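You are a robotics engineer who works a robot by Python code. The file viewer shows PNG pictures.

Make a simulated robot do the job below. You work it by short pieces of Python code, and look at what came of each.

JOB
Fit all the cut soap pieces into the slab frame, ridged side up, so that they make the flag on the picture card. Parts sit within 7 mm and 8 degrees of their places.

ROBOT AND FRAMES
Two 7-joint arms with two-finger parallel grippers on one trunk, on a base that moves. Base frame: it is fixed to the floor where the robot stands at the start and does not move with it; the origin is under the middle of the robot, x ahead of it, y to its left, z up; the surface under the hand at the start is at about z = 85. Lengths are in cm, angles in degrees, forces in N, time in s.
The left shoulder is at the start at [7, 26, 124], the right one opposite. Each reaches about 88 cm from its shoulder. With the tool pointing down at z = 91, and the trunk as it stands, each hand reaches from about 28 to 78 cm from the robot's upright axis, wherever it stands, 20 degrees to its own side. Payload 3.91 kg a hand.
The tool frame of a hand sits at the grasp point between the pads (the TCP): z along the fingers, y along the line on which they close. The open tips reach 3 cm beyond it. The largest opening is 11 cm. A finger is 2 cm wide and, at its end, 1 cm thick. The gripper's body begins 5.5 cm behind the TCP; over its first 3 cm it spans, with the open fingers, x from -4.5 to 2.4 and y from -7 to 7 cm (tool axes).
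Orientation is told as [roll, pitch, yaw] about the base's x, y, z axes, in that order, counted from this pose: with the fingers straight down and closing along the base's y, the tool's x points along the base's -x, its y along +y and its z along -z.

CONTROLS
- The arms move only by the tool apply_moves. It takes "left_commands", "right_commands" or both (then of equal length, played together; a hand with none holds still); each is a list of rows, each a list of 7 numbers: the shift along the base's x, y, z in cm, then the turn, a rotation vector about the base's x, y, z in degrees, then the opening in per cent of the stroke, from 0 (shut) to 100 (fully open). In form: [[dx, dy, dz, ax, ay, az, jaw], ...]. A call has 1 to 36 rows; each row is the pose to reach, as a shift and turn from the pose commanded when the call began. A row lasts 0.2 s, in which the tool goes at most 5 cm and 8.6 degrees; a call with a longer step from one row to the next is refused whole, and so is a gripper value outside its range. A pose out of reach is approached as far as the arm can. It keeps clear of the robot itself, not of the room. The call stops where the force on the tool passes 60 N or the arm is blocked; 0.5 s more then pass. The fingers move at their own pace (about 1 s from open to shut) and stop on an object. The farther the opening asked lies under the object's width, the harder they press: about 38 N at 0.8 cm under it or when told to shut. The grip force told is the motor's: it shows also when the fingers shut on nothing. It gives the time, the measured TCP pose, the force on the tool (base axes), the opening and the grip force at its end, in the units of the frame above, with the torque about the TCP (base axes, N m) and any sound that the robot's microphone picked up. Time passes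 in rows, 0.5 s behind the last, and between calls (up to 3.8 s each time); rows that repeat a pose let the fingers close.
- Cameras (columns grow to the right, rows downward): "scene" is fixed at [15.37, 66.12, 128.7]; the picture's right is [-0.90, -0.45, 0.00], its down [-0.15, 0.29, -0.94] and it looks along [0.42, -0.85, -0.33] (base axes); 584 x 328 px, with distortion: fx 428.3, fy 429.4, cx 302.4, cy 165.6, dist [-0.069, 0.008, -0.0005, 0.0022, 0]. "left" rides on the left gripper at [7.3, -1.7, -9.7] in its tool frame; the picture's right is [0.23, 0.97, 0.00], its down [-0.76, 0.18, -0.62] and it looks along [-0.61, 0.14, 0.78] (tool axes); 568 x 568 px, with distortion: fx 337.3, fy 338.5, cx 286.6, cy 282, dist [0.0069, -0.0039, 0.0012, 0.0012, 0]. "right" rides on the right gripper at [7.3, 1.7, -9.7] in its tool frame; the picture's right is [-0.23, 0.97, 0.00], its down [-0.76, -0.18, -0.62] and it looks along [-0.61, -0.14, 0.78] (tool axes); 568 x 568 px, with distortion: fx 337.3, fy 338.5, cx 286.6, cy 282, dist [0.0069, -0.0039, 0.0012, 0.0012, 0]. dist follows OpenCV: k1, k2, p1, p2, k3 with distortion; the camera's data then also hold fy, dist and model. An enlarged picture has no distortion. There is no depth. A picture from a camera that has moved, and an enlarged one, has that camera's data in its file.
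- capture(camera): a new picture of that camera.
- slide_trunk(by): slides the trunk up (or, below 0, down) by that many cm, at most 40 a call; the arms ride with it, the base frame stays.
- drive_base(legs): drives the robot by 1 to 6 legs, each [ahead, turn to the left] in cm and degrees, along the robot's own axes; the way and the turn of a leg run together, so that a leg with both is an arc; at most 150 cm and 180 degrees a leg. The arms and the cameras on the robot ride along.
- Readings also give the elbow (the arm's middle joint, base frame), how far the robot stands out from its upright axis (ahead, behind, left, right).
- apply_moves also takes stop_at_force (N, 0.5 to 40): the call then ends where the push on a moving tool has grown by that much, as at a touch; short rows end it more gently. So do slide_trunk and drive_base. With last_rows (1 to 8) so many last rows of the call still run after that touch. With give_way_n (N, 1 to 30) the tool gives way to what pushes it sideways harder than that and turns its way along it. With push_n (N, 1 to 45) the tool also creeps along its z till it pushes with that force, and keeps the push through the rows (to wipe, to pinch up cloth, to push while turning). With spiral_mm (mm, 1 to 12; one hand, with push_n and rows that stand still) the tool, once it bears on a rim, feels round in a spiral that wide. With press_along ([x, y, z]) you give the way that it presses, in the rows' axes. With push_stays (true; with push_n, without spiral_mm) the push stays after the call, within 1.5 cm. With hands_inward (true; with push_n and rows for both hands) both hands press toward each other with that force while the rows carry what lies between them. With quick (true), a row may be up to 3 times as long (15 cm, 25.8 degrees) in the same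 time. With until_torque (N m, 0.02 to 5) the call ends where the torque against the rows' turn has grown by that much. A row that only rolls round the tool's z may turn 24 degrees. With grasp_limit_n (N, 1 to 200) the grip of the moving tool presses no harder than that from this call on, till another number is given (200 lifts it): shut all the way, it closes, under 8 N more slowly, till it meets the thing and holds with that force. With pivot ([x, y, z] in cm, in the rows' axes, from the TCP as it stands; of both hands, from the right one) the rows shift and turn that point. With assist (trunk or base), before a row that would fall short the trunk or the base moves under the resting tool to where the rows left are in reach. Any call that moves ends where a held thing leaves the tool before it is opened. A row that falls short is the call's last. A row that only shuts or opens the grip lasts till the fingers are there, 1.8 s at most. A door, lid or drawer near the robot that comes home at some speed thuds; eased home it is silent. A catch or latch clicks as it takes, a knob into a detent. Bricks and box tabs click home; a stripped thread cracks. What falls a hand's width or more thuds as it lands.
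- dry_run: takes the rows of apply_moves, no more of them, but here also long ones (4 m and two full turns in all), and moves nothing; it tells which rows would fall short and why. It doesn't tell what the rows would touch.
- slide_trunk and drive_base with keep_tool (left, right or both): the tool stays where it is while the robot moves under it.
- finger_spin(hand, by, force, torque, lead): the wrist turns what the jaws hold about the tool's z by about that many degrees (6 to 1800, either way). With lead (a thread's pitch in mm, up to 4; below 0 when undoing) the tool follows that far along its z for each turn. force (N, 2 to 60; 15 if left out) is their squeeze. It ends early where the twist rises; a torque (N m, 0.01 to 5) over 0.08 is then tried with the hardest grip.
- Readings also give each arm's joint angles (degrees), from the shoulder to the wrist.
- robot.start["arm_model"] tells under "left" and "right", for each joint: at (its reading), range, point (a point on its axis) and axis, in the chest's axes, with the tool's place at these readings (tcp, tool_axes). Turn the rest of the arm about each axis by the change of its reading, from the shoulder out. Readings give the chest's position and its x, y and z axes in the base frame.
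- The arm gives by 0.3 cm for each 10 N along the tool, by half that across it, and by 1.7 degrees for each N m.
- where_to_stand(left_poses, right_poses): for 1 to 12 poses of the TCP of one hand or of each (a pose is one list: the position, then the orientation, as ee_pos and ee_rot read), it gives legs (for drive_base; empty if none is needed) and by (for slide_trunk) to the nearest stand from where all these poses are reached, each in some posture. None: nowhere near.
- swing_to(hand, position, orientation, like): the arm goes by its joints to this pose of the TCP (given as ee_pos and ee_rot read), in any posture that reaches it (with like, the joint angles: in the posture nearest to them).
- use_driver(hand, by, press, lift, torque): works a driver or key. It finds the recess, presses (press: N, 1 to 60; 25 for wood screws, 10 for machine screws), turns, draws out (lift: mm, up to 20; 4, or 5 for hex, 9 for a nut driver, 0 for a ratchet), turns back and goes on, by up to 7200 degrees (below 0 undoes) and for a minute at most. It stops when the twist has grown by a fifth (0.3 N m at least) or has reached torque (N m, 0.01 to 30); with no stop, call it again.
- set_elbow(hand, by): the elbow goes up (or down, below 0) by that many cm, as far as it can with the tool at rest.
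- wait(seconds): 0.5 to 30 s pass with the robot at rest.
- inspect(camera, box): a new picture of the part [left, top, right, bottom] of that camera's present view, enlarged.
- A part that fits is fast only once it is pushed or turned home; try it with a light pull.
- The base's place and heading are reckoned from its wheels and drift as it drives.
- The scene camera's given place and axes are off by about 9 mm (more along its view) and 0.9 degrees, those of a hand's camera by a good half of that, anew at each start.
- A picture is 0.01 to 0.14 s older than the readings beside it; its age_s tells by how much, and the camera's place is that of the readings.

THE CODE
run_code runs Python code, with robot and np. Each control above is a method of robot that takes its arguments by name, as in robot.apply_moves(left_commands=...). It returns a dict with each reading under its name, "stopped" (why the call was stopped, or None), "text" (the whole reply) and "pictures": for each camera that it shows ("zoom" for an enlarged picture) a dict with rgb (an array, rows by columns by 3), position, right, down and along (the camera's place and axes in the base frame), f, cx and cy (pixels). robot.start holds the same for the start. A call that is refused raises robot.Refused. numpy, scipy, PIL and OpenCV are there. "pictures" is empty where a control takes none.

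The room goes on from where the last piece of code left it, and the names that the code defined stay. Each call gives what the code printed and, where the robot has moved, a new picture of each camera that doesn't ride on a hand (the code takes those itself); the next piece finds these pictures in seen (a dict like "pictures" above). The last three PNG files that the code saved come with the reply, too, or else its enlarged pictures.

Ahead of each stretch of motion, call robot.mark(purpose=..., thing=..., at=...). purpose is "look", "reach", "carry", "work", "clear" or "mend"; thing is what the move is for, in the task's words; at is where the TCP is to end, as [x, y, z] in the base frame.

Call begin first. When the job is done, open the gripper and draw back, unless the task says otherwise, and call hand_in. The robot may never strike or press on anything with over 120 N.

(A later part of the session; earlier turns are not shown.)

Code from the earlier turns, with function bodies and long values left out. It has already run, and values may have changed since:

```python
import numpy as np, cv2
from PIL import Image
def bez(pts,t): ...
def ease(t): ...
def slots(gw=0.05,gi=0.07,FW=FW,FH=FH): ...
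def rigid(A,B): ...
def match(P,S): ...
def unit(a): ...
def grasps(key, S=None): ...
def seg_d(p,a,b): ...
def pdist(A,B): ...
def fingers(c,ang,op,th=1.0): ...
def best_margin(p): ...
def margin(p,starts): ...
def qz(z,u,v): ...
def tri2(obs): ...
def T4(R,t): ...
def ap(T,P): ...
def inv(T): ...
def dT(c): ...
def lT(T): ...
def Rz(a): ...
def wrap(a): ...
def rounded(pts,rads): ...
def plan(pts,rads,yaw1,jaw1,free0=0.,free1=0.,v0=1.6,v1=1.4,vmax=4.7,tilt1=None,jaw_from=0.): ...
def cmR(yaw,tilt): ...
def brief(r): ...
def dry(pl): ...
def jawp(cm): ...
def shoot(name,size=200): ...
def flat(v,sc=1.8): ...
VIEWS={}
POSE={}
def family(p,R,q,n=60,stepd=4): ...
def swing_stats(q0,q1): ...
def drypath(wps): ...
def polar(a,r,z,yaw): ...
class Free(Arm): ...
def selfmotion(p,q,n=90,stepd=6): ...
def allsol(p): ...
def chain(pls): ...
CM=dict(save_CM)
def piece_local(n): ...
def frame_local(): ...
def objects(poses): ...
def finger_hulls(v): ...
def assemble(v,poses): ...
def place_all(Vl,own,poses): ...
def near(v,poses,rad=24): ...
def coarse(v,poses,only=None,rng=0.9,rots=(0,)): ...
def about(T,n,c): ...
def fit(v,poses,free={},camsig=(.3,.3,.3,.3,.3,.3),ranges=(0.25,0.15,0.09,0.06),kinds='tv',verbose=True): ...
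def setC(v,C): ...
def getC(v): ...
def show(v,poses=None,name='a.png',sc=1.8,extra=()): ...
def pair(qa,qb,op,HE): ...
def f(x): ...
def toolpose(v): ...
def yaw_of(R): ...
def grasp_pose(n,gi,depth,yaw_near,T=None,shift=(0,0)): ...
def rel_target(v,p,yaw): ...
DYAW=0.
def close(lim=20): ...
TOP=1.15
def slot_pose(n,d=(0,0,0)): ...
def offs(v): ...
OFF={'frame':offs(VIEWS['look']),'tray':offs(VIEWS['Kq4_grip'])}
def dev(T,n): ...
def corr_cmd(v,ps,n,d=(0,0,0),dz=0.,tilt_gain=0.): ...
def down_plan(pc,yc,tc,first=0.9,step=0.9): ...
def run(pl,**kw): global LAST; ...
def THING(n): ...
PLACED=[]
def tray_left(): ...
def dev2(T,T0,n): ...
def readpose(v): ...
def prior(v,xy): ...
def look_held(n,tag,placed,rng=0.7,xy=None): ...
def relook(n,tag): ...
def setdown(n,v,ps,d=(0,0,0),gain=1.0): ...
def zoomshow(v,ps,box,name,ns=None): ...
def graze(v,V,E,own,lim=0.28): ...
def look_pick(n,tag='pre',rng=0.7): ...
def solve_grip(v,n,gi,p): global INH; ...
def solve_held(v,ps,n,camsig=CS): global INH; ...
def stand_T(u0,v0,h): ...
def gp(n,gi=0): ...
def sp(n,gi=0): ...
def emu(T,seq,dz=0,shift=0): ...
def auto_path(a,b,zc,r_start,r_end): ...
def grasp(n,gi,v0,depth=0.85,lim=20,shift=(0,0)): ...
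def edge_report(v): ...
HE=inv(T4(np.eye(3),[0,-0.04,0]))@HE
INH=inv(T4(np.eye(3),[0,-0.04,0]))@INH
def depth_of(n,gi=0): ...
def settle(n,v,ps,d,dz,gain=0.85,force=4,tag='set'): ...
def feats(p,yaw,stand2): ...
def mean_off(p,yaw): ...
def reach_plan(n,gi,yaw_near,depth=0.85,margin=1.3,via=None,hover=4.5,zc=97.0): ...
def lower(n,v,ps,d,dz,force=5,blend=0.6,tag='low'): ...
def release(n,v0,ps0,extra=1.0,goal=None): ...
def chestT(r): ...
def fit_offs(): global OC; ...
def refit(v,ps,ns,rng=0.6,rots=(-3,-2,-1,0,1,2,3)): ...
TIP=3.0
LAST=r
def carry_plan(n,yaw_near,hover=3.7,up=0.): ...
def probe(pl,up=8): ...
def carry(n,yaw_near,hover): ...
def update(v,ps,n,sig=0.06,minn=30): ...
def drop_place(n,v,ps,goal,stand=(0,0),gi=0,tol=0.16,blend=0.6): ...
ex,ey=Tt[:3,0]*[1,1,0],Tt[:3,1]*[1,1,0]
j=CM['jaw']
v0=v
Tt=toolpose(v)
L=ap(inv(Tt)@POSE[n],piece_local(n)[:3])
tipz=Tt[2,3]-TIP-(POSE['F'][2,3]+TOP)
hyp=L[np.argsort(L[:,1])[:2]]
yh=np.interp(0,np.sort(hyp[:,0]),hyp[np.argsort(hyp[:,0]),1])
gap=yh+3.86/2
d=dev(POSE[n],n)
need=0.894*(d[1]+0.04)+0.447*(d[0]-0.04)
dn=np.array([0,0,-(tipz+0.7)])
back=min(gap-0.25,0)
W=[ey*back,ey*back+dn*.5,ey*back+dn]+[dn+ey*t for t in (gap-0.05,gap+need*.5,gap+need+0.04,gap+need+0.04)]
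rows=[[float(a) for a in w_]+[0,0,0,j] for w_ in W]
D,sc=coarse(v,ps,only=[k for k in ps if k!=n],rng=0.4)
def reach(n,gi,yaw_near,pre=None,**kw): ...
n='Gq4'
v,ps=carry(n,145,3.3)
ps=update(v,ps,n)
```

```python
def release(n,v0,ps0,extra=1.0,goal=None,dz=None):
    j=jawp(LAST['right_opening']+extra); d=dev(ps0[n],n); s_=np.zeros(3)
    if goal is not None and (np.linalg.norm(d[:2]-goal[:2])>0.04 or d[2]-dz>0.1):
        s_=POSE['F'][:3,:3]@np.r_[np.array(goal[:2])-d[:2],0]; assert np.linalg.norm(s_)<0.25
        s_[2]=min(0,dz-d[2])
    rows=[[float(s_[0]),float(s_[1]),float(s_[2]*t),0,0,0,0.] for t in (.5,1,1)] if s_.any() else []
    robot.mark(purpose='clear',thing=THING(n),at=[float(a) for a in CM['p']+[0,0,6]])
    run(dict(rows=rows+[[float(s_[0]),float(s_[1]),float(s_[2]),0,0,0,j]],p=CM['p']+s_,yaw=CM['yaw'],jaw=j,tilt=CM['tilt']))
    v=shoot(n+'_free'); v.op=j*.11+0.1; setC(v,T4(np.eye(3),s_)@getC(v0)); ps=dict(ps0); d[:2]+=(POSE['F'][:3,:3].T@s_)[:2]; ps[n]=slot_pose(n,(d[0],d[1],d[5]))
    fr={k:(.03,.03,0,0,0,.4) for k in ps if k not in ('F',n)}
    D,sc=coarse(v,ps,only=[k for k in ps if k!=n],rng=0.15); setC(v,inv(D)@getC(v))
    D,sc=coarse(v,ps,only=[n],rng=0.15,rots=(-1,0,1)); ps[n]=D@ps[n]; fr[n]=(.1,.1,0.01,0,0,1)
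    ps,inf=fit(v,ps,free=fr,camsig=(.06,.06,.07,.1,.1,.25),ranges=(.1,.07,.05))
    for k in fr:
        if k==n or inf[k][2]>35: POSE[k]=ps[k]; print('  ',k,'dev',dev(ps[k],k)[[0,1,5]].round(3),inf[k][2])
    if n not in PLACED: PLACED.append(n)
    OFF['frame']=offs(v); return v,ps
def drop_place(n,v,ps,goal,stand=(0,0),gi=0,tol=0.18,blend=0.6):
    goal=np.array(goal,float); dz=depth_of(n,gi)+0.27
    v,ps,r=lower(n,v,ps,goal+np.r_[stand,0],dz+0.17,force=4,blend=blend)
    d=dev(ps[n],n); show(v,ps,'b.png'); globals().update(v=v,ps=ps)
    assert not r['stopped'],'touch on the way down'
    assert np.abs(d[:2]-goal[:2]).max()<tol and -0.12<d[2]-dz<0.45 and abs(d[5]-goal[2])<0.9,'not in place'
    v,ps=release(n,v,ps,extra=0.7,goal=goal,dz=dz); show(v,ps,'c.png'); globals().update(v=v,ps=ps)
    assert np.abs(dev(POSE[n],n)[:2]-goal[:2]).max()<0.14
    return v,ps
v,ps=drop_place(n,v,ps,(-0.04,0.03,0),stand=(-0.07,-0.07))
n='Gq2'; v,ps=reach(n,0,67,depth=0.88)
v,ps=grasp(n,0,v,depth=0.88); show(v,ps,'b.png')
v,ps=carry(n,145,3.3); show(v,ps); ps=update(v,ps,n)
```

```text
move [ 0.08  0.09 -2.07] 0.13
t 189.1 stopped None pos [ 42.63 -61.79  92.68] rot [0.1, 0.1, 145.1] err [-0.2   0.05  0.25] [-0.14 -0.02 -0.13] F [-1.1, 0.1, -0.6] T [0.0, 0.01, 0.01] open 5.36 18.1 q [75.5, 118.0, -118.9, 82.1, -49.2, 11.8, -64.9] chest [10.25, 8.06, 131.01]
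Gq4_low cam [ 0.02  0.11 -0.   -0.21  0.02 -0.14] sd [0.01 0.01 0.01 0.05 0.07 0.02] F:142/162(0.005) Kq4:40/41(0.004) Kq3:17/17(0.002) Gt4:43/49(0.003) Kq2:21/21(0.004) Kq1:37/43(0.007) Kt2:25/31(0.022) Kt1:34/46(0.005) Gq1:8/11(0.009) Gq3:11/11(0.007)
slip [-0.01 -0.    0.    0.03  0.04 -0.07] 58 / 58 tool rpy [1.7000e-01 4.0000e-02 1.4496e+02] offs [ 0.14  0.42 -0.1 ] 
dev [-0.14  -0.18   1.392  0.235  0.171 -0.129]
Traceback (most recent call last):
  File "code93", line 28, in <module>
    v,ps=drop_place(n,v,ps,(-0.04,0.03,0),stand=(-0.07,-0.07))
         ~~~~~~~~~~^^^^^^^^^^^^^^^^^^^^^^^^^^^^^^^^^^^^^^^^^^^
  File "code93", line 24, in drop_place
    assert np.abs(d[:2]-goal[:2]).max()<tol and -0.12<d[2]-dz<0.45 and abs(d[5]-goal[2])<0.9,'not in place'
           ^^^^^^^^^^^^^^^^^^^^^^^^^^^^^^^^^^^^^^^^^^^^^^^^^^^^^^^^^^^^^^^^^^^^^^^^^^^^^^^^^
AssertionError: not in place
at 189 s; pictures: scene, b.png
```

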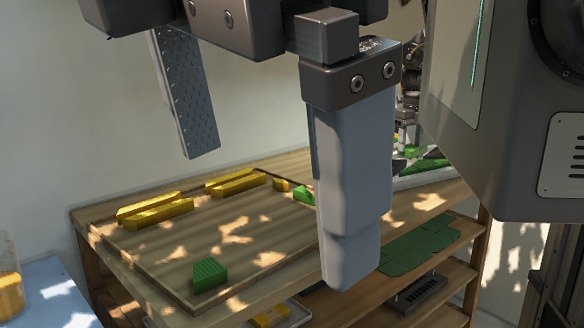

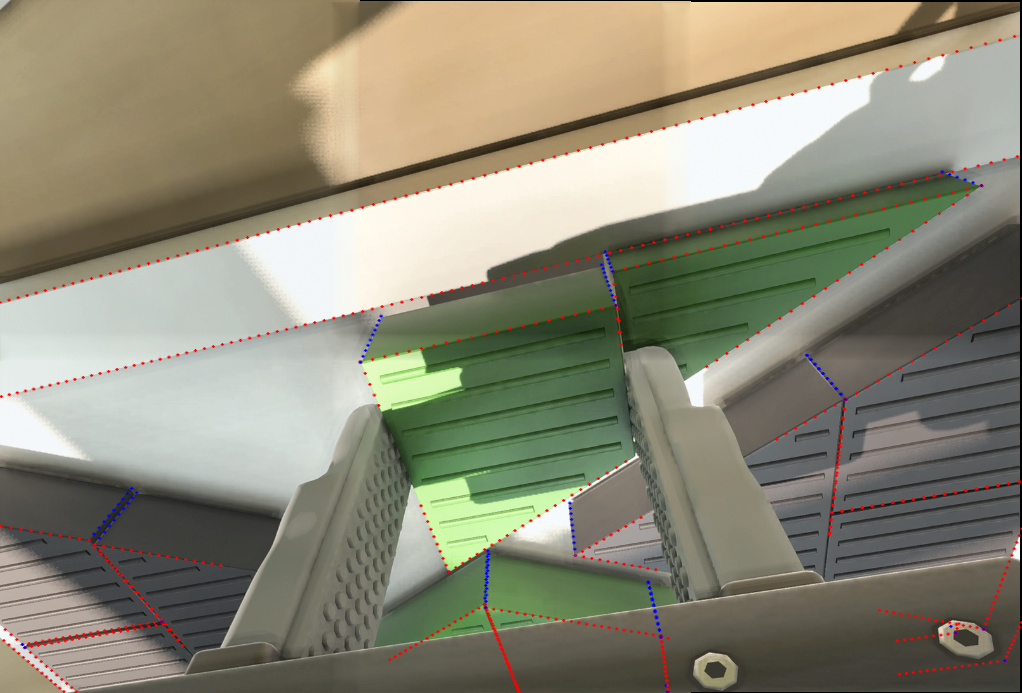

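```python
fixv=np.array([-0.15,0.0,0.1]); CM['p']=CM['p']+fixv
for k in VIEWS:
    if k.startswith('Gq4_'): VIEWS[k].cmd[:3,3]+=fixv
OFF['frame']=offs(v); goal=np.array([-0.04,0.03,0]); dz=depth_of(n)+0.27
v,ps,r=settle(n,v,ps,goal,dz,gain=0.95); show(v,ps,'b.png')
d=dev(ps[n],n); assert np.abs(d[:2]-goal[:2]).max()<0.12 and d[2]>dz-0.12
v,ps=release(n,v,ps,extra=0.7,goal=goal,dz=dz); show(v,ps,'c.png')
```

```text
move [ 0.1  -0.19 -0.23] 0.13
t 189.9 stopped None pos [ 42.61 -62.08  92.37] rot [0.0, 0.1, 145.5] err [-0.17 -0.05  0.07] [-0.06 -0.08  0.14] F [-0.3, 0.4, -0.6] T [0.01, 0.0, 0.0] open 5.36 18.9 q [75.8, 117.4, -119.9, 81.0, -48.5, 12.4, -65.5] chest [10.23, 8.06, 131.01]
Gq4_set cam [ 0.05  0.11  0.02 -0.2   0.09 -0.09] sd [0.01 0.01 0.01 0.06 0.07 0.03] F:133/157(0.007) Kq4:35/38(0.003) Kq3:15/15(0.002) Gt4:38/43(0.006) Kq2:20/20(0.005) Kq1:37/43(0.007) Kt2:26/32(0.019) Kt1:31/44(0.010) Gq1:5/6(0.009) Gq3:6/6(0.009)
slip [-0.01 -0.01  0.    0.03  0.03 -0.1 ] 58 / 58 tool rpy [ 1.4000e-01 -2.0000e-02  1.4546e+02] offs [0.05 0.51 0.09] 
dev [0.063 0.016 1.069 0.175 0.202 0.362]
t 191.2 stopped None pos [ 42.86 -62.03  92.25] rot [0.0, 0.1, 145.4] err [ 0.   -0.07 -0.05] [-0.06 -0.08  0.04] F [0.6, 0.3, 0.1] T [0.02, 0.0, 0.03] open 6.05 0.1 q [75.9, 117.1, -119.9, 81.0, -48.6, 12.3, -65.3] chest [10.22, 8.08, 131.01]
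    right_mean force : [-0.26, 0.36, -0.51]
Gq4_free cam [ 0.01  0.   -0.04 -0.02 -0.01 -0.02] sd [0.01 0.01 0.01 0.05 0.07 0.02] F:143/159(0.004) Kq4:38/39(0.002) Kq3:14/14(0.001) Gt4:43/49(0.002) Kq2:16/16(0.005) Kq1:32/38(0.008) Kt2:25/26(0.003) Kt1:35/41(0.009) Gq1:5/6(0.006) Gq3:5/6(0.012) Gq4:64/72(0.003)
   Kq4 dev [0.044 0.055 0.075] 38
   Gt4 dev [-0.073 -0.021  0.348] 44
   Gq4 dev [-0.285 -0.039 -0.557] 66
at 191 s; pictures: scene, b.png, c.png
```

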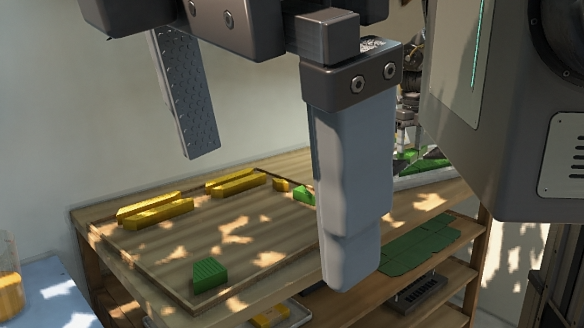

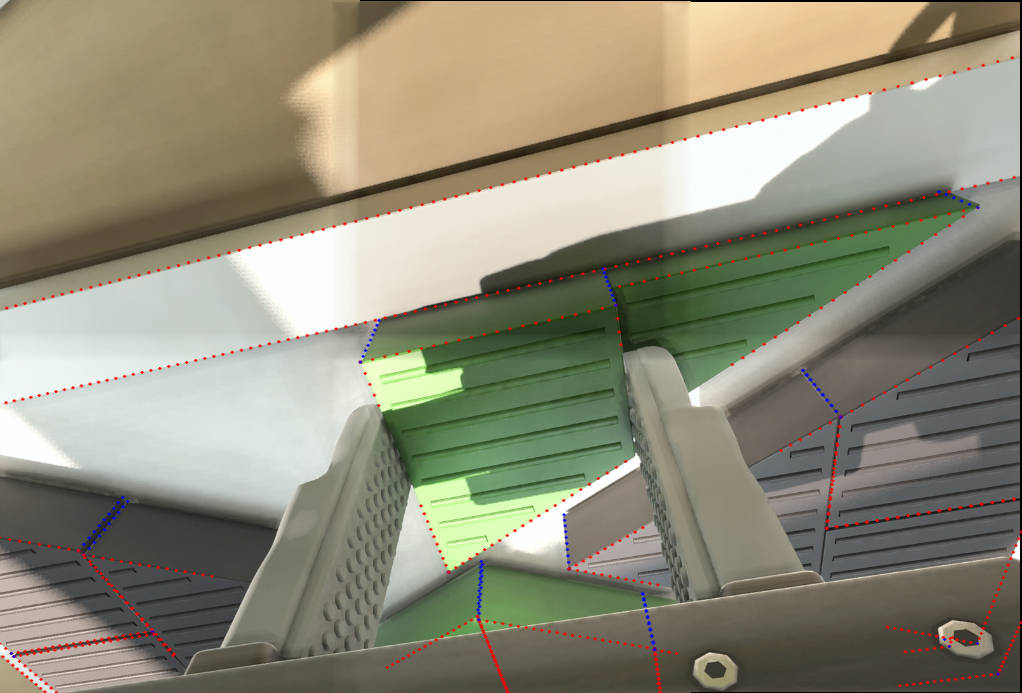

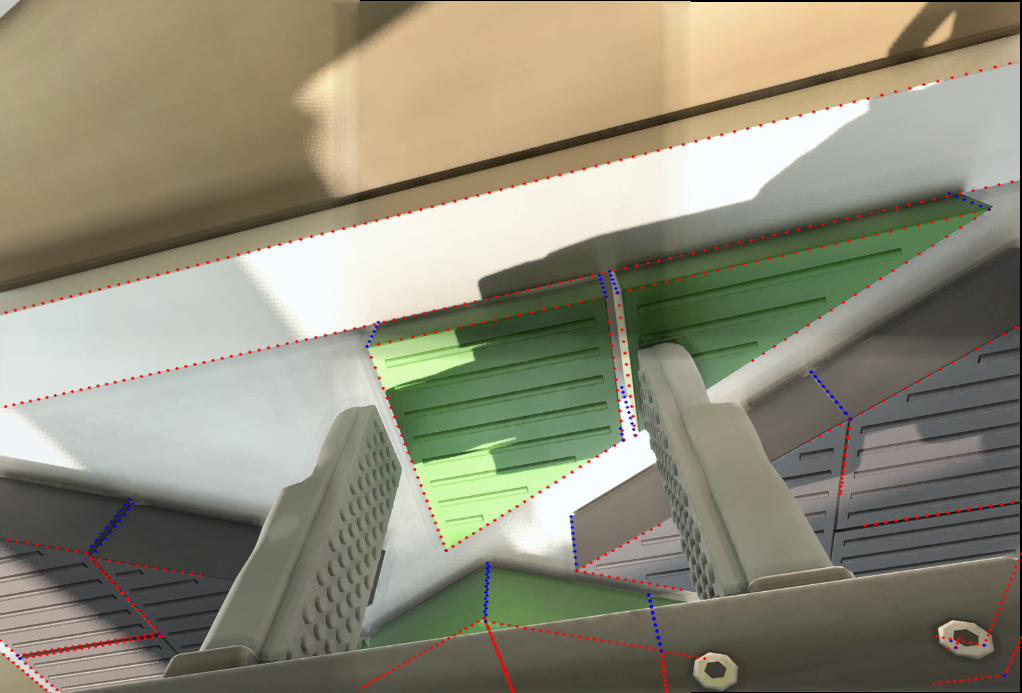

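```python
n='Gq2'; v,ps=reach(n,0,67,depth=0.88)
v,ps=grasp(n,0,v,depth=0.88); show(v,ps,'b.png')
def carry_plan(n,yaw_near,hover=3.7,up=0.,d=(0,0,0)):
    fit_offs()
    Tt=slot_pose(n,d)@inv(INH); y=yaw_of(Tt[:3,:3])+DYAW; y+=360*np.round((yaw_near-y)/360)
    OFF['frame']=mean_off(Tt[:3,3],y); p=Tt[:3,3]+OFF['frame']; ph=p+[0,0,hover+1.0]; zc=max(97.5,ph[2]+2.2)+up
    pts,rads=auto_path(CM['p'],ph,zc,zc-CM['p'][2]-3.4,zc-ph[2])
    pl=plan(pts,rads,y,0.,free0=4.0,free1=1.0,v0=1.3,v1=1.1,tilt1=(0,0))
    for dz_ in (0.65,1.0):
        r=list(pl['rows'][-1]); r[2]=float(ph[2]-dz_-CM['p'][2]); pl['rows'].append(r)
    pl['p']=ph-[0,0,1.0]
    return pl,p
def carry(n,yaw_near,hover,d=(0,0,0),pu=8):
    for up in (0.7,2.0,3.5,0,5):
        pl,p=carry_plan(n,yaw_near,hover=hover,up=up,d=d)
        if probe(pl,pu): break
    else: raise RuntimeError('no path')
    print('path up',up,len(pl['rows']))
    robot.mark(purpose='carry',thing=THING(n),at=[float(a) for a in p])
    run(pl); v,ps=look_held(n,'hover',list(PLACED)); ps=solve_held(v,ps,n)
    return v,ps
v,ps=carry(n,145,3.3,d=(-0.42,-0.07,0)); show(v,ps); ps=update(v,ps,n)
```

```text
t 196.2 stopped None pos [58.05 16.73 95.05] rot [0.1, 0.4, 67.3] err [-0.16 -0.03  0.21] [-0.33  0.25 -0.  ] F [0.2, 0.2, 0.1] T [0.0, -0.02, 0.02] open 6.76 0.1 q [91.3, 13.7, -112.3, 102.0, -68.4, -2.8, 133.6] chest [10.09, 7.97, 130.88]
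Gq2_pre cam [ 0.    0.02 -0.08  0.   -0.   -0.01] sd [0.1  0.1  0.02 0.1  0.1  0.29] Gq2:74/77(0.004)
piece [-0.   -0.    0.    0.    0.    0.15] 76 offs [-0.08 -0.06 -0.11] rpy [ 0.29  0.29 67.31]
t 198.5 stopped None pos [58.26 16.79 90.21] rot [-0.1, -0.1, 67.4] err [-0.05  0.15  0.05] [ 0.05 -0.13 -0.04] F [-0.3, 0.1, 1.6] T [0.02, 0.01, -0.03] open 5.36 17.9 q [85.9, 13.2, -114.3, 97.5, -65.5, -7.3, 129.5] chest [10.09, 7.98, 130.88]
    right_mean force : [0.15, 0.18, 0.14]
Traceback (most recent call last):
  File "code95", line 3, in <module>
    v,ps=grasp(n,0,v,depth=0.88); show(v,ps,'b.png')
         ~~~~~^^^^^^^^^^^^^^^^^^
  File "code62", line 32, in grasp
    v=shoot(n+'_grip'); ps=solve_grip(v,n,gi,p)
                           ~~~~~~~~~~^^^^^^^^^^
  File "code53", line 27, in solve_grip
    D,sc=coarse(v,ps,only=[k for k in ps if k!=n],rng=0.3)
         ~~~~~~^^^^^^^^^^^^^^^^^^^^^^^^^^^^^^^^^^^^^^^^^^^
ValueError: need at least one array to concatenate
at 199 s; pictures: scene, 852_zoom.png, 853_zoom.png, 854_zoom.png
```

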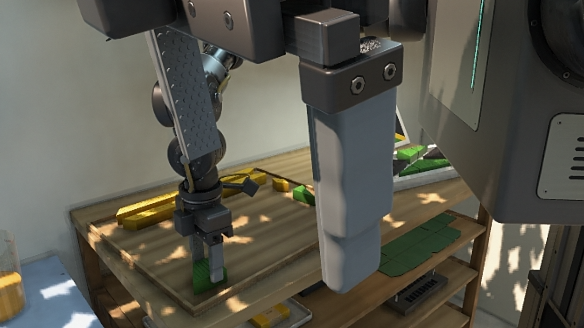

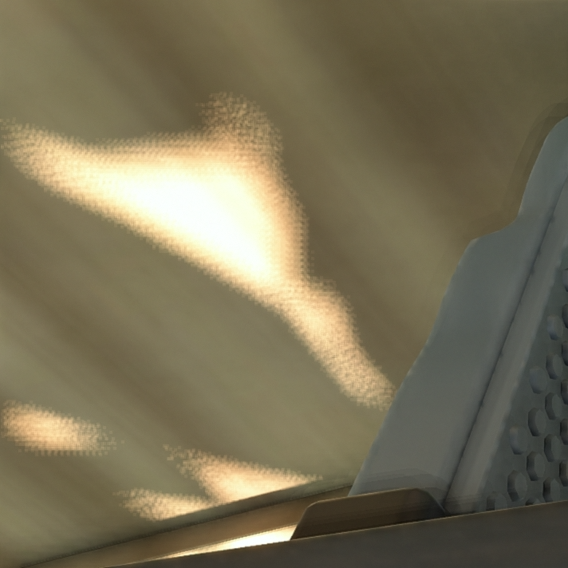

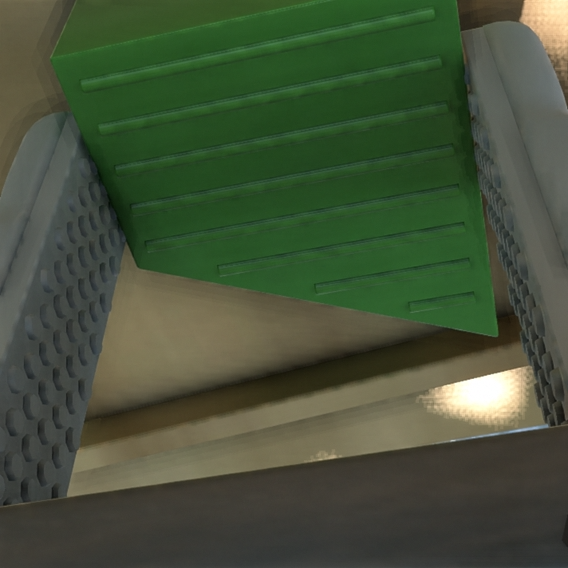

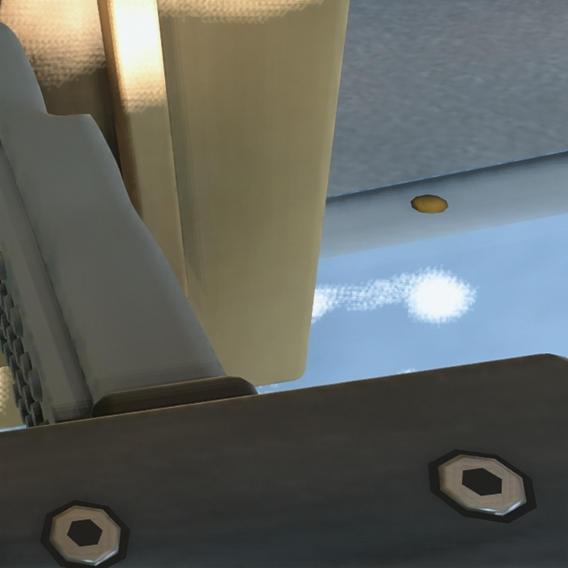

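```python
_coarse=coarse
def coarse(v,poses,only=None,**kw):
    if only is not None and len(only)==0: return np.eye(4),0
    return _coarse(v,poses,only=only,**kw)
v=VIEWS['Gq2_grip']; ps=solve_grip(v,n,0,grasp_pose(n,0,0.88,67)[0]); show(v,ps,'b.png')
for k in ('Gq2_grip',): pass
def carry_plan(n,yaw_near,hover=3.7,up=0.,d=(0,0,0)):
    fit_offs()
    Tt=slot_pose(n,d)@inv(INH); y=yaw_of(Tt[:3,:3])+DYAW; y+=360*np.round((yaw_near-y)/360)
    OFF['frame']=mean_off(Tt[:3,3],y); p=Tt[:3,3]+OFF['frame']; ph=p+[0,0,hover+1.0]; zc=max(97.5,ph[2]+2.2)+up
    pts,rads=auto_path(CM['p'],ph,zc,zc-CM['p'][2]-3.4,zc-ph[2])
    pl=plan(pts,rads,y,0.,free0=4.0,free1=1.0,v0=1.3,v1=1.1,tilt1=(0,0))
    for dz_ in (0.65,1.0):
        r=list(pl['rows'][-1]); r[2]=float(ph[2]-dz_-CM['p'][2]); pl['rows'].append(r)
    pl['p']=ph-[0,0,1.0]
    return pl,p
def carry(n,yaw_near,hover,d=(0,0,0),pu=8):
    for up in (0.7,2.0,3.5,0,5):
        pl,p=carry_plan(n,yaw_near,hover=hover,up=up,d=d)
        if probe(pl,pu): break
    else: raise RuntimeError('no path')
    print('path up',up,len(pl['rows']))
    robot.mark(purpose='carry',thing=THING(n),at=[float(a) for a in p])
    run(pl); v,ps=look_held(n,'hover',list(PLACED)); ps=solve_held(v,ps,n)
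    return v,ps
v,ps=carry(n,145,3.3,d=(-0.42,-0.07,0)); show(v,ps); ps=update(v,ps,n)
```

```text
Gq2_grip cam [ 0.01  0.01  0.01  0.   -0.01  0.  ] sd [0.12 0.12 0.02 0.09 0.1  0.2 ] Gq2:50/53(0.002)
moved [-0.01  0.03 -0.   -0.    0.01 -0.06] depth 0.99 in hand [[2.2, 2.74, 2.0], [2.21, -2.7, 2.0], [-1.5, -2.7, 2.02], [-4.23, 2.73, 2.02]]
path up 0.7 23
t 203.5 stopped None pos [ 46.34 -57.04  94.3 ] rot [0.1, -0.1, 145.0] err [ 0.18  0.1  -0.08] [-0.02  0.14 -0.21] F [0.0, -0.3, -0.6] T [-0.04, 0.0, -0.01] open 5.35 19.1 q [76.0, 117.1, -111.7, 90.7, -55.8, 5.9, -57.6] chest [10.07, 8.03, 131.27]
Gq2_hover cam [ 0.    0.04 -0.   -0.08 -0.11 -0.04] sd [0.01 0.01 0.01 0.05 0.05 0.02] F:180/207(0.007) Kq4:45/45(0.003) Kq3:10/10(0.004) Gt4:33/37(0.008) Kt2:40/40(0.004) Gt2:0/5(0.036) Kt1:51/53(0.002) Gq1:21/22(0.006) Gq4:35/41(0.007)
slip [-0.    0.01 -0.   -0.    0.01 -0.02] 53 / 52 tool rpy [ 1.0000e-02 -1.3000e-01  1.4506e+02] offs [-0.21  0.43  0.12] 
dev [-0.579  0.007  3.24   0.058 -0.039 -0.143]
Gq2_hover cam [-0.   -0.    0.01 -0.03 -0.02  0.02] sd [0.01 0.02 0.01 0.05 0.05 0.02] F:181/207(0.007) Kq4:44/45(0.002) Kq3:10/10(0.003) Gt4:19/37(0.013) Kt2:39/39(0.001) Gt2:5/5(0.004) Kt1:53/53(0.002) Gq1:21/22(0.001) Gq4:31/41(0.004)
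   Kq4 [0.039 0.015 0.239] [0.01 0.01 0.19] 44
   Kt2 [ 0.026 -0.051 -0.312] [0.02 0.02 0.16] 39
   Kt1 [ 0.091 -0.029  0.181] [0.02 0.02 0.15] 53
   Gq4 [-0.292 -0.078 -0.373] [0.01 0.02 0.24] 35
held [-0.573  0.007  3.253  0.089 -0.053 -0.122]
at 203 s; pictures: scene, b.png, a.png
```

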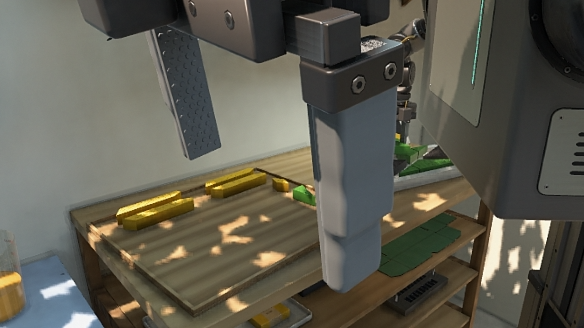

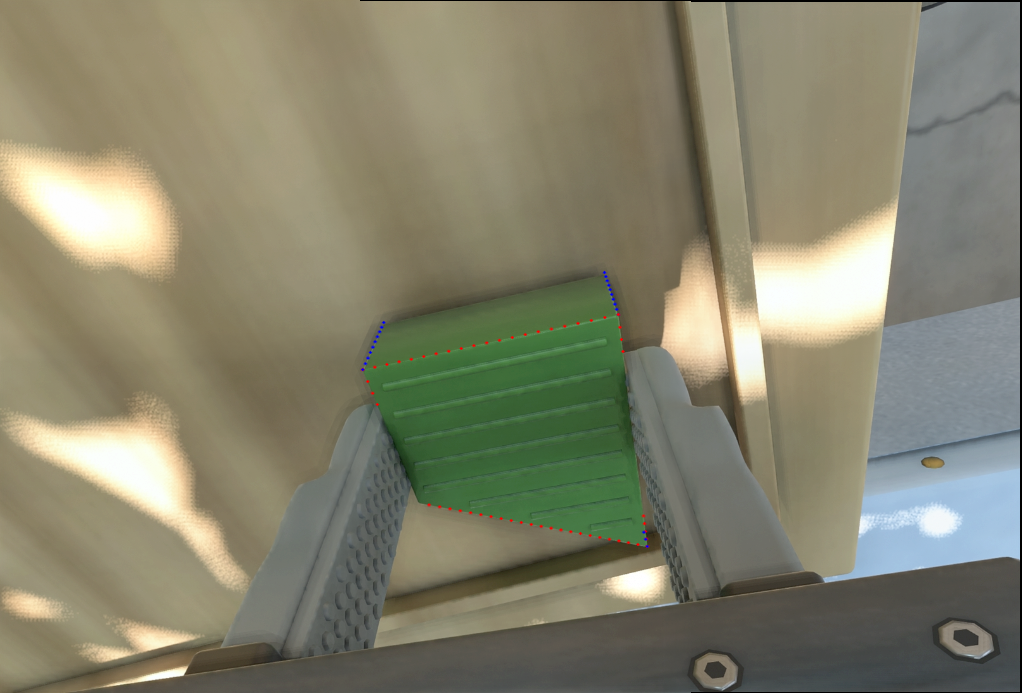

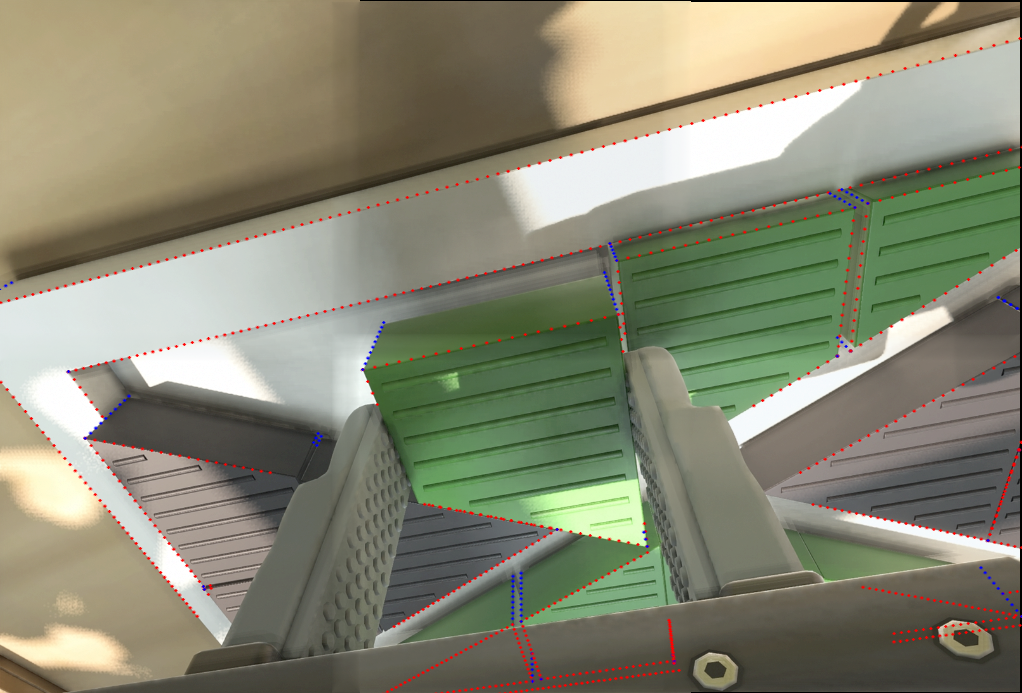

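```python
Image.fromarray(np.hstack([zoomshow(v,ps,[435,85,555,205],'',['Gt4','Gq4','F']),zoomshow(v,ps,[310,110,430,230],'',['Gq4','Gq2','F'])])).save('a.png')
edge_report(v)
```

```text
F 2 3 t 83 res -0.008 sd 0.007 str 19.3
F 3 0 t 5 res -0.020 sd 0.001 str 33.9
F 10 11 t 84 res 0.006 sd 0.015 str 19.3
F 11 8 t 35 res -0.001 sd 0.002 str 39.8
Kq4 0 1 t 17 res 0.002 sd 0.005 str 51.5
Kq4 0 4 v 2 res 0.002 sd 0.003 str 10.3
Kq4 1 2 t 19 res 0.001 sd 0.002 str 50.7
Kq4 1 5 v 6 res 0.017 sd 0.002 str 33.1
Kq4 2 3 t 1 res 0.034 sd 0.000 str 58.4
Kq3 3 0 t 10 res -0.000 sd 0.005 str 38.6
Gt4 0 1 t 12 res 0.037 sd 0.001 str 33.8
Gt4 0 3 v 2 res -0.011 sd 0.001 str 5.2
Gt4 1 2 t 9 res 0.006 sd 0.003 str 19.9
Gt4 2 0 t 10 res 0.029 sd 0.016 str 22.3
Gt4 2 5 v 4 res -0.006 sd 0.002 str 9.3
Kq1 3 7 v 2 res 0.001 sd 0.000 str 52.5
Kt2 0 3 v 1 res 0.003 sd 0.000 str 8.8
Kt2 1 2 t 24 res 0.000 sd 0.002 str 46.3
Kt2 2 0 t 14 res -0.001 sd 0.002 str 31.7
Gt2 0 3 v 5 res -0.004 sd 0.003 str 21.1
Kt1 0 1 t 20 res -0.002 sd 0.003 str 73.1
Kt1 1 2 t 10 res -0.004 sd 0.004 str 39.7
Kt1 2 0 t 21 res -0.001 sd 0.005 str 15.8
Kt1 2 5 v 2 res 0.010 sd 0.000 str 52.3
Gq1 0 1 t 16 res 0.001 sd 0.001 str 28.2
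Gq1 1 5 v 6 res 0.006 sd 0.015 str 13.9
Gq4 0 1 t 7 res 0.025 sd 0.003 str 52.4
Gq4 1 2 t 10 res 0.000 sd 0.009 str 10.6
Gq4 2 3 t 16 res 0.003 sd 0.012 str 15.3
Gq4 2 6 v 4 res -0.021 sd 0.012 str 8.1
Gq4 3 7 v 4 res -0.040 sd 0.000 str 17.0
at 203 s; pictures: a.png
```

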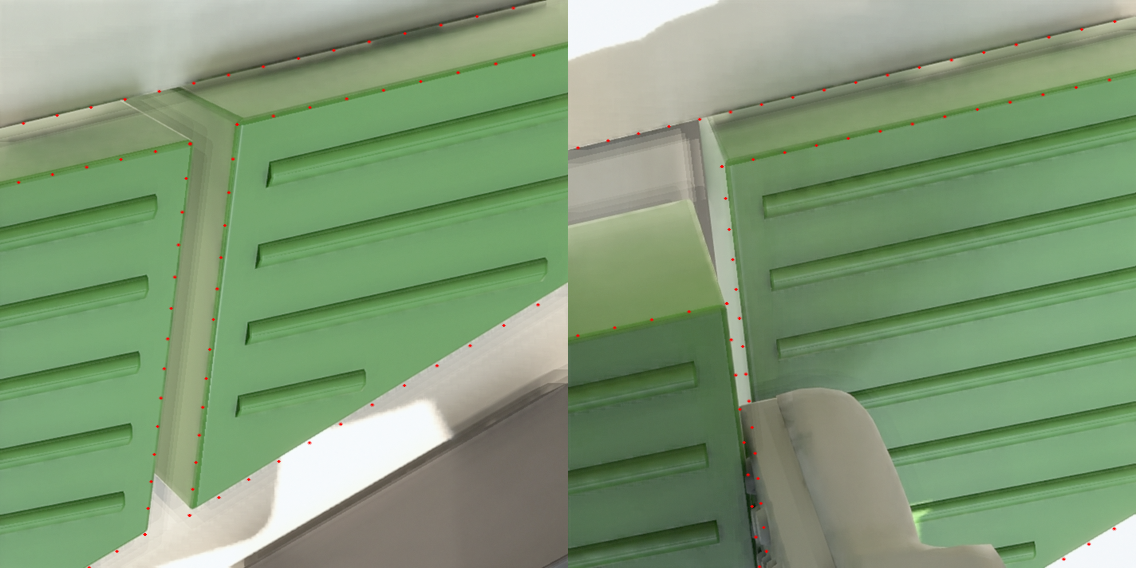

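```python
dz=depth_of(n)+0.27
p1,yc,tc=corr_cmd(v,ps,n,d=(-0.48,-0.08,0),dz=dz+0.15); p2,_,_=corr_cmd(v,ps,n,d=(-0.02,0.02,0),dz=dz+0.08)
pl=down_plan(p1,yc,tc,first=.3); r0=pl['rows'][-1]
for t in (.5,1,1): pl['rows'].append([float(a) for a in p1+(p2-p1)*t-CM['p']]+r0[3:])
pl['p']=p2
r=run(pl,stop_at_force=4)
POSE['Gq4']=slot_pose('Gq4',(-0.08,-0.03,0)); POSE['Gt4']=slot_pose('Gt4',(0.0,0.02,0))
v,ps=relook(n,'low'); ps=update(v,ps,n,sig=0.1); show(v,ps)
```

```text
t 205.0 stopped None pos [ 45.81 -57.66  92.43] rot [0.1, -0.1, 145.0] err [-0.05 -0.06 -0.04] [-0.02  0.14 -0.33] F [-0.3, 0.4, -0.6] T [-0.02, -0.01, 0.02] open 5.35 18.3 q [77.4, 116.0, -116.9, 88.5, -51.8, 6.4, -58.4] chest [10.07, 8.01, 131.27]
Gq2_low cam [ 0.08  0.21 -0.14 -0.1  -0.01  0.02] sd [0.01 0.01 0.01 0.05 0.07 0.03] F:164/189(0.008) Kq4:46/46(0.005) Gt4:21/30(0.006) Kq2:6/6(0.009) Kt2:29/29(0.004) Kt1:16/17(0.003) Gq1:6/7(0.016) Gq3:1/6(0.027) Gq4:20/32(0.012)
slip [-0.    0.01  0.    0.01  0.02 -0.04] 54 / 52 tool rpy [-3.0000e-02 -1.7000e-01  1.4513e+02] offs [-0.03  0.52  0.18] 
dev [ 0.142 -0.076  1.268  0.022  0.002 -0.074]
Gq2_low cam [-0.   -0.02  0.03 -0.05  0.05  0.  ] sd [0.01 0.02 0.02 0.05 0.07 0.02] F:171/189(0.004) Kq4:46/46(0.004) Gt4:31/31(0.005) Kq2:6/6(0.001) Kt2:29/29(0.001) Kt1:17/17(0.003) Gq1:7/7(0.003) Gq3:5/6(0.003) Gq4:36/40(0.003)
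   Kq4 [0.048 0.007 0.199] [0.01 0.01 0.21] 46
   Gt4 [ 0.048 -0.021  0.027] [0.02 0.02 0.28] 31
   Gq4 [ 0.118 -0.058  0.026] [0.02 0.02 0.21] 37
held [ 0.163 -0.068  1.304  0.009 -0.063 -0.07 ]
at 205 s; pictures: scene, a.png
```

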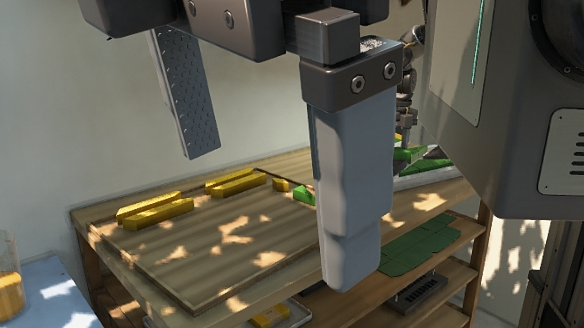

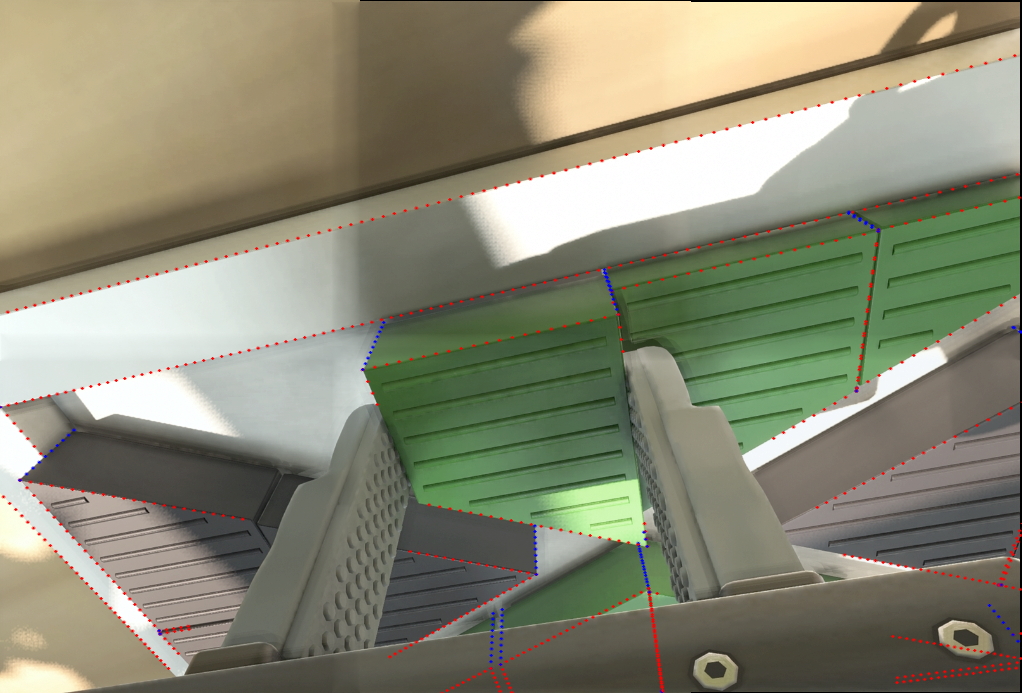

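```python
v,ps=release(n,v,ps,extra=0.7,goal=np.array([0.1,0.04,0]),dz=dz); show(v,ps,'c.png')
assert np.abs(dev(POSE[n],n)[:2]).max()<0.25
gx=dev(POSE['Gq2'],'Gq2')[0]
n='Gt3'; v,ps=reach(n,0,139,depth=0.95)
v,ps=grasp(n,0,v,depth=0.95); show(v,ps,'b.png')
v,ps=carry(n,29,3.3,d=(gx-0.1,-0.07,0)); show(v,ps); ps=update(v,ps,n)
```

```text
t 206.1 stopped None pos [ 45.89 -57.59  92.52] rot [0.1, -0.1, 145.0] err [-0.09  0.02  0.09] [-0.02  0.14 -0.33] F [-0.1, 0.7, -1.2] T [0.0, 0.0, -0.03] open 6.04 0.2 q [77.3, 115.8, -116.8, 88.4, -51.9, 6.4, -58.3] chest [10.06, 8.02, 131.27]
    right_mean force : [-0.21, 0.03, -0.48]
Gq2_free cam [ 0.02 -0.01  0.06 -0.07  0.06 -0.02] sd [0.01 0.01 0.01 0.06 0.07 0.02] F:168/187(0.006) Kq4:42/42(0.003) Gt4:31/31(0.009) Kt2:31/31(0.003) Kt1:14/14(0.003) Gq1:6/7(0.003) Gq3:6/6(0.003) Gq4:40/45(0.005) Gq2:62/70(0.004)
   Kq4 dev [0.043 0.005 0.222] 42
   Gq4 dev [ 0.14  -0.061  0.214] 40
   Gq2 dev [ 0.09   0.02  -0.176] 63
t 209.0 stopped None pos [ 60.39 -21.59  94.65] rot [0.0, 0.2, 139.1] err [ 0.05  0.02 -0.12] [-0.13 -0.15 -0.23] F [0.5, 0.0, 1.2] T [-0.03, 0.03, -0.04] open 4.57 0.1 q [76.5, 77.0, -97.2, 121.3, -74.1, -13.3, 16.8] chest [10.07, 8.01, 131.25]
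Gt3_pre cam [-0.02 -0.05  0.05  0.   -0.01  0.04] sd [0.02 0.03 0.04 0.1  0.1  0.2 ] YD:37/38(0.005) Gt3:61/75(0.007)
piece [-0.02 -0.02  0.    0.    0.    0.15] 66 offs [-0.26  0.36  0.12] rpy [-2.0000e-02  4.0000e-02  1.3925e+02]
t 211.4 stopped None pos [ 60.26 -21.49  90.28] rot [0.0, 0.3, 139.8] err [-0.03  0.09 -0.05] [-0.19 -0.23  0.24] F [-0.7, 0.5, 0.5] T [0.03, 0.0, 0.01] open 3.19 17.9 q [70.2, 74.8, -98.9, 116.7, -66.7, -17.1, 12.5] chest [10.08, 8.04, 131.25]
    right_mean force : [-0.2, 0.02, 0.35]
Gt3_grip cam [ 0.   -0.03  0.01 -0.   -0.01  0.03] sd [0.01 0.02 0.04 0.1  0.1  0.17] YD:38/40(0.003) Gt3:33/38(0.004)
moved [0.06 0.08 0.   0.   0.   0.48] depth 0.90 in hand [[0.13, -1.65, 2.1], [-6.43, 1.65, 2.09], [1.78, 1.63, 2.1]]
path up 0.7 19
t 215.7 stopped None pos [ 48.77 -55.02  94.43] rot [0.2, 0.0, 28.2] err [-0.06 -0.02 -0.04] [ 0.18  0.09 -0.24] F [0.4, -0.2, 0.0] T [-0.04, 0.0, -0.01] open 3.19 16.7 q [80.8, 115.4, -110.3, 92.3, -61.3, 3.0, 62.1] chest [10.11, 7.92, 131.02]
Gt3_hover cam [-0.03  0.09 -0.12 -0.05 -0.14 -0.02] sd [0.01 0.01 0.01 0.06 0.07 0.05] F:69/69(0.001) Kq4:40/40(0.002) Kq2:27/30(0.007) Kt2:72/74(0.007) Gt2:7/7(0.004) Gq4:18/20(0.005) Gq2:49/50(0.006)
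slip [-0.01  0.    0.    0.   -0.    0.01] 38 / 33 tool rpy [ 0.21 -0.12 28.24] offs [0.1  0.42 0.18] 
dev [-0.071 -0.075  3.191 -0.15   0.326 -0.198]
Gt3_hover cam [ 0.   -0.    0.   -0.04 -0.08 -0.1 ] sd [0.02 0.02 0.02 0.06 0.06 0.05] F:80/93(0.005) Kq4:40/40(0.001) Kq2:27/30(0.004) Kt2:73/75(0.005) Gt2:7/7(0.000) Gq4:18/20(0.001) Gq2:50/50(0.005)
   Kq4 [0.036 0.045 0.159] [0.01 0.01 0.19] 40
   Kq2 [-0.014  0.013  0.25 ] [0.02 0.01 0.31] 30
   Kt2 [ 0.031 -0.064 -0.257] [0.01 0.01 0.09] 74
   Gq2 [ 0.081  0.012 -0.413] [0.01 0.01 0.15] 50
held [-0.068 -0.066  3.193 -0.061  0.34  -0.294]
at 216 s; pictures: scene, c.png, b.png, a.png
```

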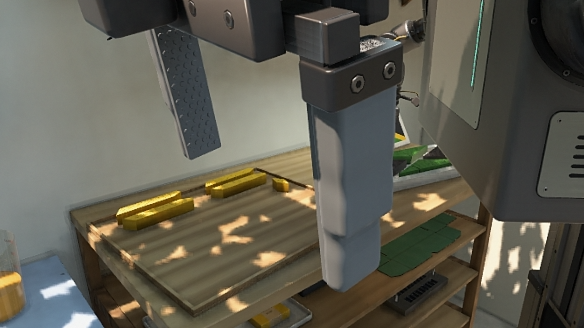

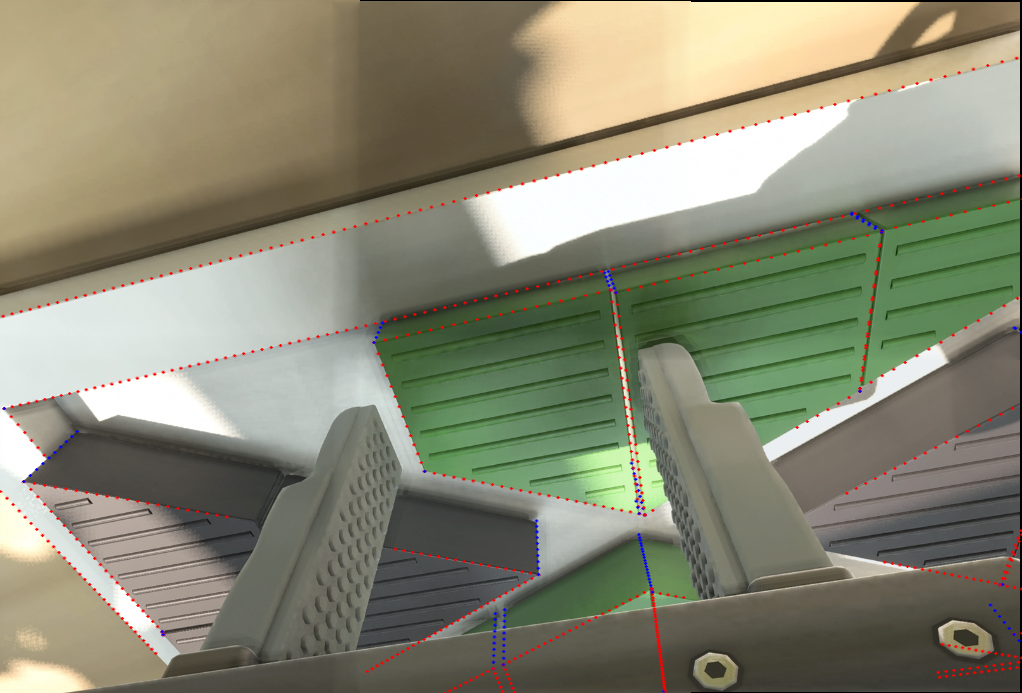

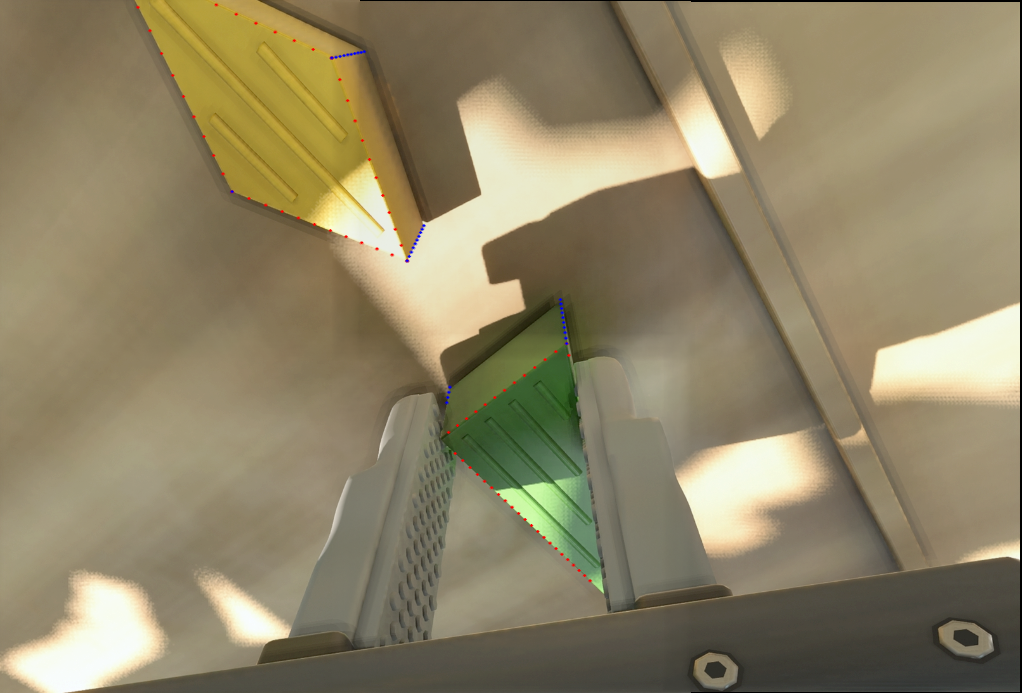

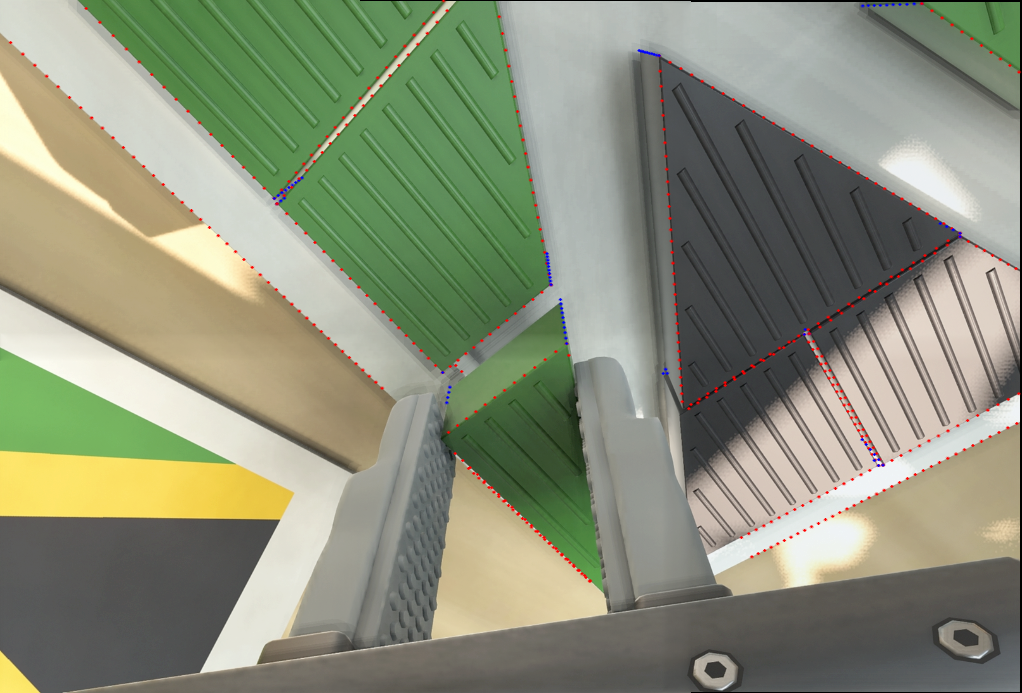

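```python
goal=np.array([0.11,0.05,0]); dz=depth_of(n)+0.27
v,ps,r=lower(n,v,ps,goal+[-0.09,-0.09,0],dz+0.25,force=4,blend=0.4); assert not r['stopped']
v,ps,r=settle(n,v,ps,goal,dz,gain=0.9); show(v,ps,'b.png')
d=dev(ps[n],n); assert np.abs(d[:2]-goal[:2]).max()<0.12 and d[2]>dz-0.14
v,ps=release(n,v,ps,extra=0.7,goal=goal if np.abs(d[:2]-goal[:2]).max()>0.07 else None,dz=dz); show(v,ps,'c.png')
```

```text
move [-0.02 -0.08 -1.79] 0.29
t 217.0 stopped None pos [ 48.68 -55.1   92.7 ] rot [0.1, 0.1, 28.7] err [-0.13 -0.02  0.02] [ 0.04  0.14 -0.03] F [-0.1, -0.8, -1.1] T [0.01, -0.01, 0.02] open 3.19 17.1 q [81.6, 114.1, -114.6, 90.7, -57.8, 3.2, 61.4] chest [10.11, 7.92, 131.02]
Gt3_low cam [ 0.05  0.06 -0.09 -0.03 -0.05 -0.18] sd [0.01 0.01 0.01 0.06 0.07 0.04] F:68/68(0.002) Kq4:32/40(0.002) Kq2:23/37(0.016) Kt2:84/86(0.003) Gt2:8/8(0.002) Gq4:20/20(0.004) Gq2:44/48(0.004)
slip [-0.    0.01  0.    0.   -0.   -0.  ] 37 / 33 tool rpy [ 0.22  0.06 28.59] offs [0.11 0.51 0.13] 
dev [ 0.091 -0.003  1.44  -0.234  0.167  0.149]
move [ 0.03 -0.04 -0.27] -0.15
t 217.7 stopped None pos [ 48.82 -55.22  92.4 ] rot [0.1, 0.1, 28.7] err [-0.02 -0.1  -0.01] [0.04 0.14 0.12] F [0.1, 0.1, -0.6] T [-0.02, 0.02, 0.02] open 3.19 17.3 q [81.8, 113.7, -115.3, 90.4, -57.2, 3.2, 61.5] chest [10.1, 7.93, 131.02]
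Gt3_set cam [-0.01  0.02 -0.18 -0.07 -0.04 -0.22] sd [0.01 0.01 0.01 0.06 0.07 0.04] F:65/65(0.002) Kq4:37/45(0.002) Kq2:21/36(0.018) Kt2:84/85(0.003) Gq4:17/19(0.004) Gq2:48/48(0.004)
slip [-0.  0.  0.  0. -0.  0.] 37 / 33 tool rpy [ 0.18  0.04 28.55] offs [0.02 0.44 0.13] 
dev [ 0.004  0.082  1.173 -0.193  0.169  0.116]
t 219.0 stopped None pos [ 48.8  -55.1   92.36] rot [0.1, 0.0, 28.7] err [ 0.05  0.09 -0.05] [0.09 0.05 0.12] F [0.4, -0.1, -0.6] T [0.02, -0.03, 0.01] open 3.88 0.0 q [81.7, 113.8, -115.2, 90.3, -57.3, 3.3, 61.3] chest [10.09, 7.94, 131.02]
    right_mean force : [-0.02, -0.02, -0.2]
Gt3_free cam [-0.03  0.01  0.05 -0.   -0.05  0.04] sd [0.01 0.01 0.01 0.06 0.08 0.05] F:67/67(0.002) Kq4:32/36(0.001) Kq2:34/37(0.004) Kt2:74/75(0.003) Gt2:7/7(0.001) Gq4:19/20(0.001) Gq2:49/49(0.006) Gt3:68/69(0.005)
   Kt2 dev [ 0.013 -0.067 -0.31 ] 74
   Gq2 dev [ 0.068  0.005 -0.432] 49
   Gt3 dev [ 0.156  0.005 -0.005] 69
at 219 s; pictures: scene, b.png, c.png
```

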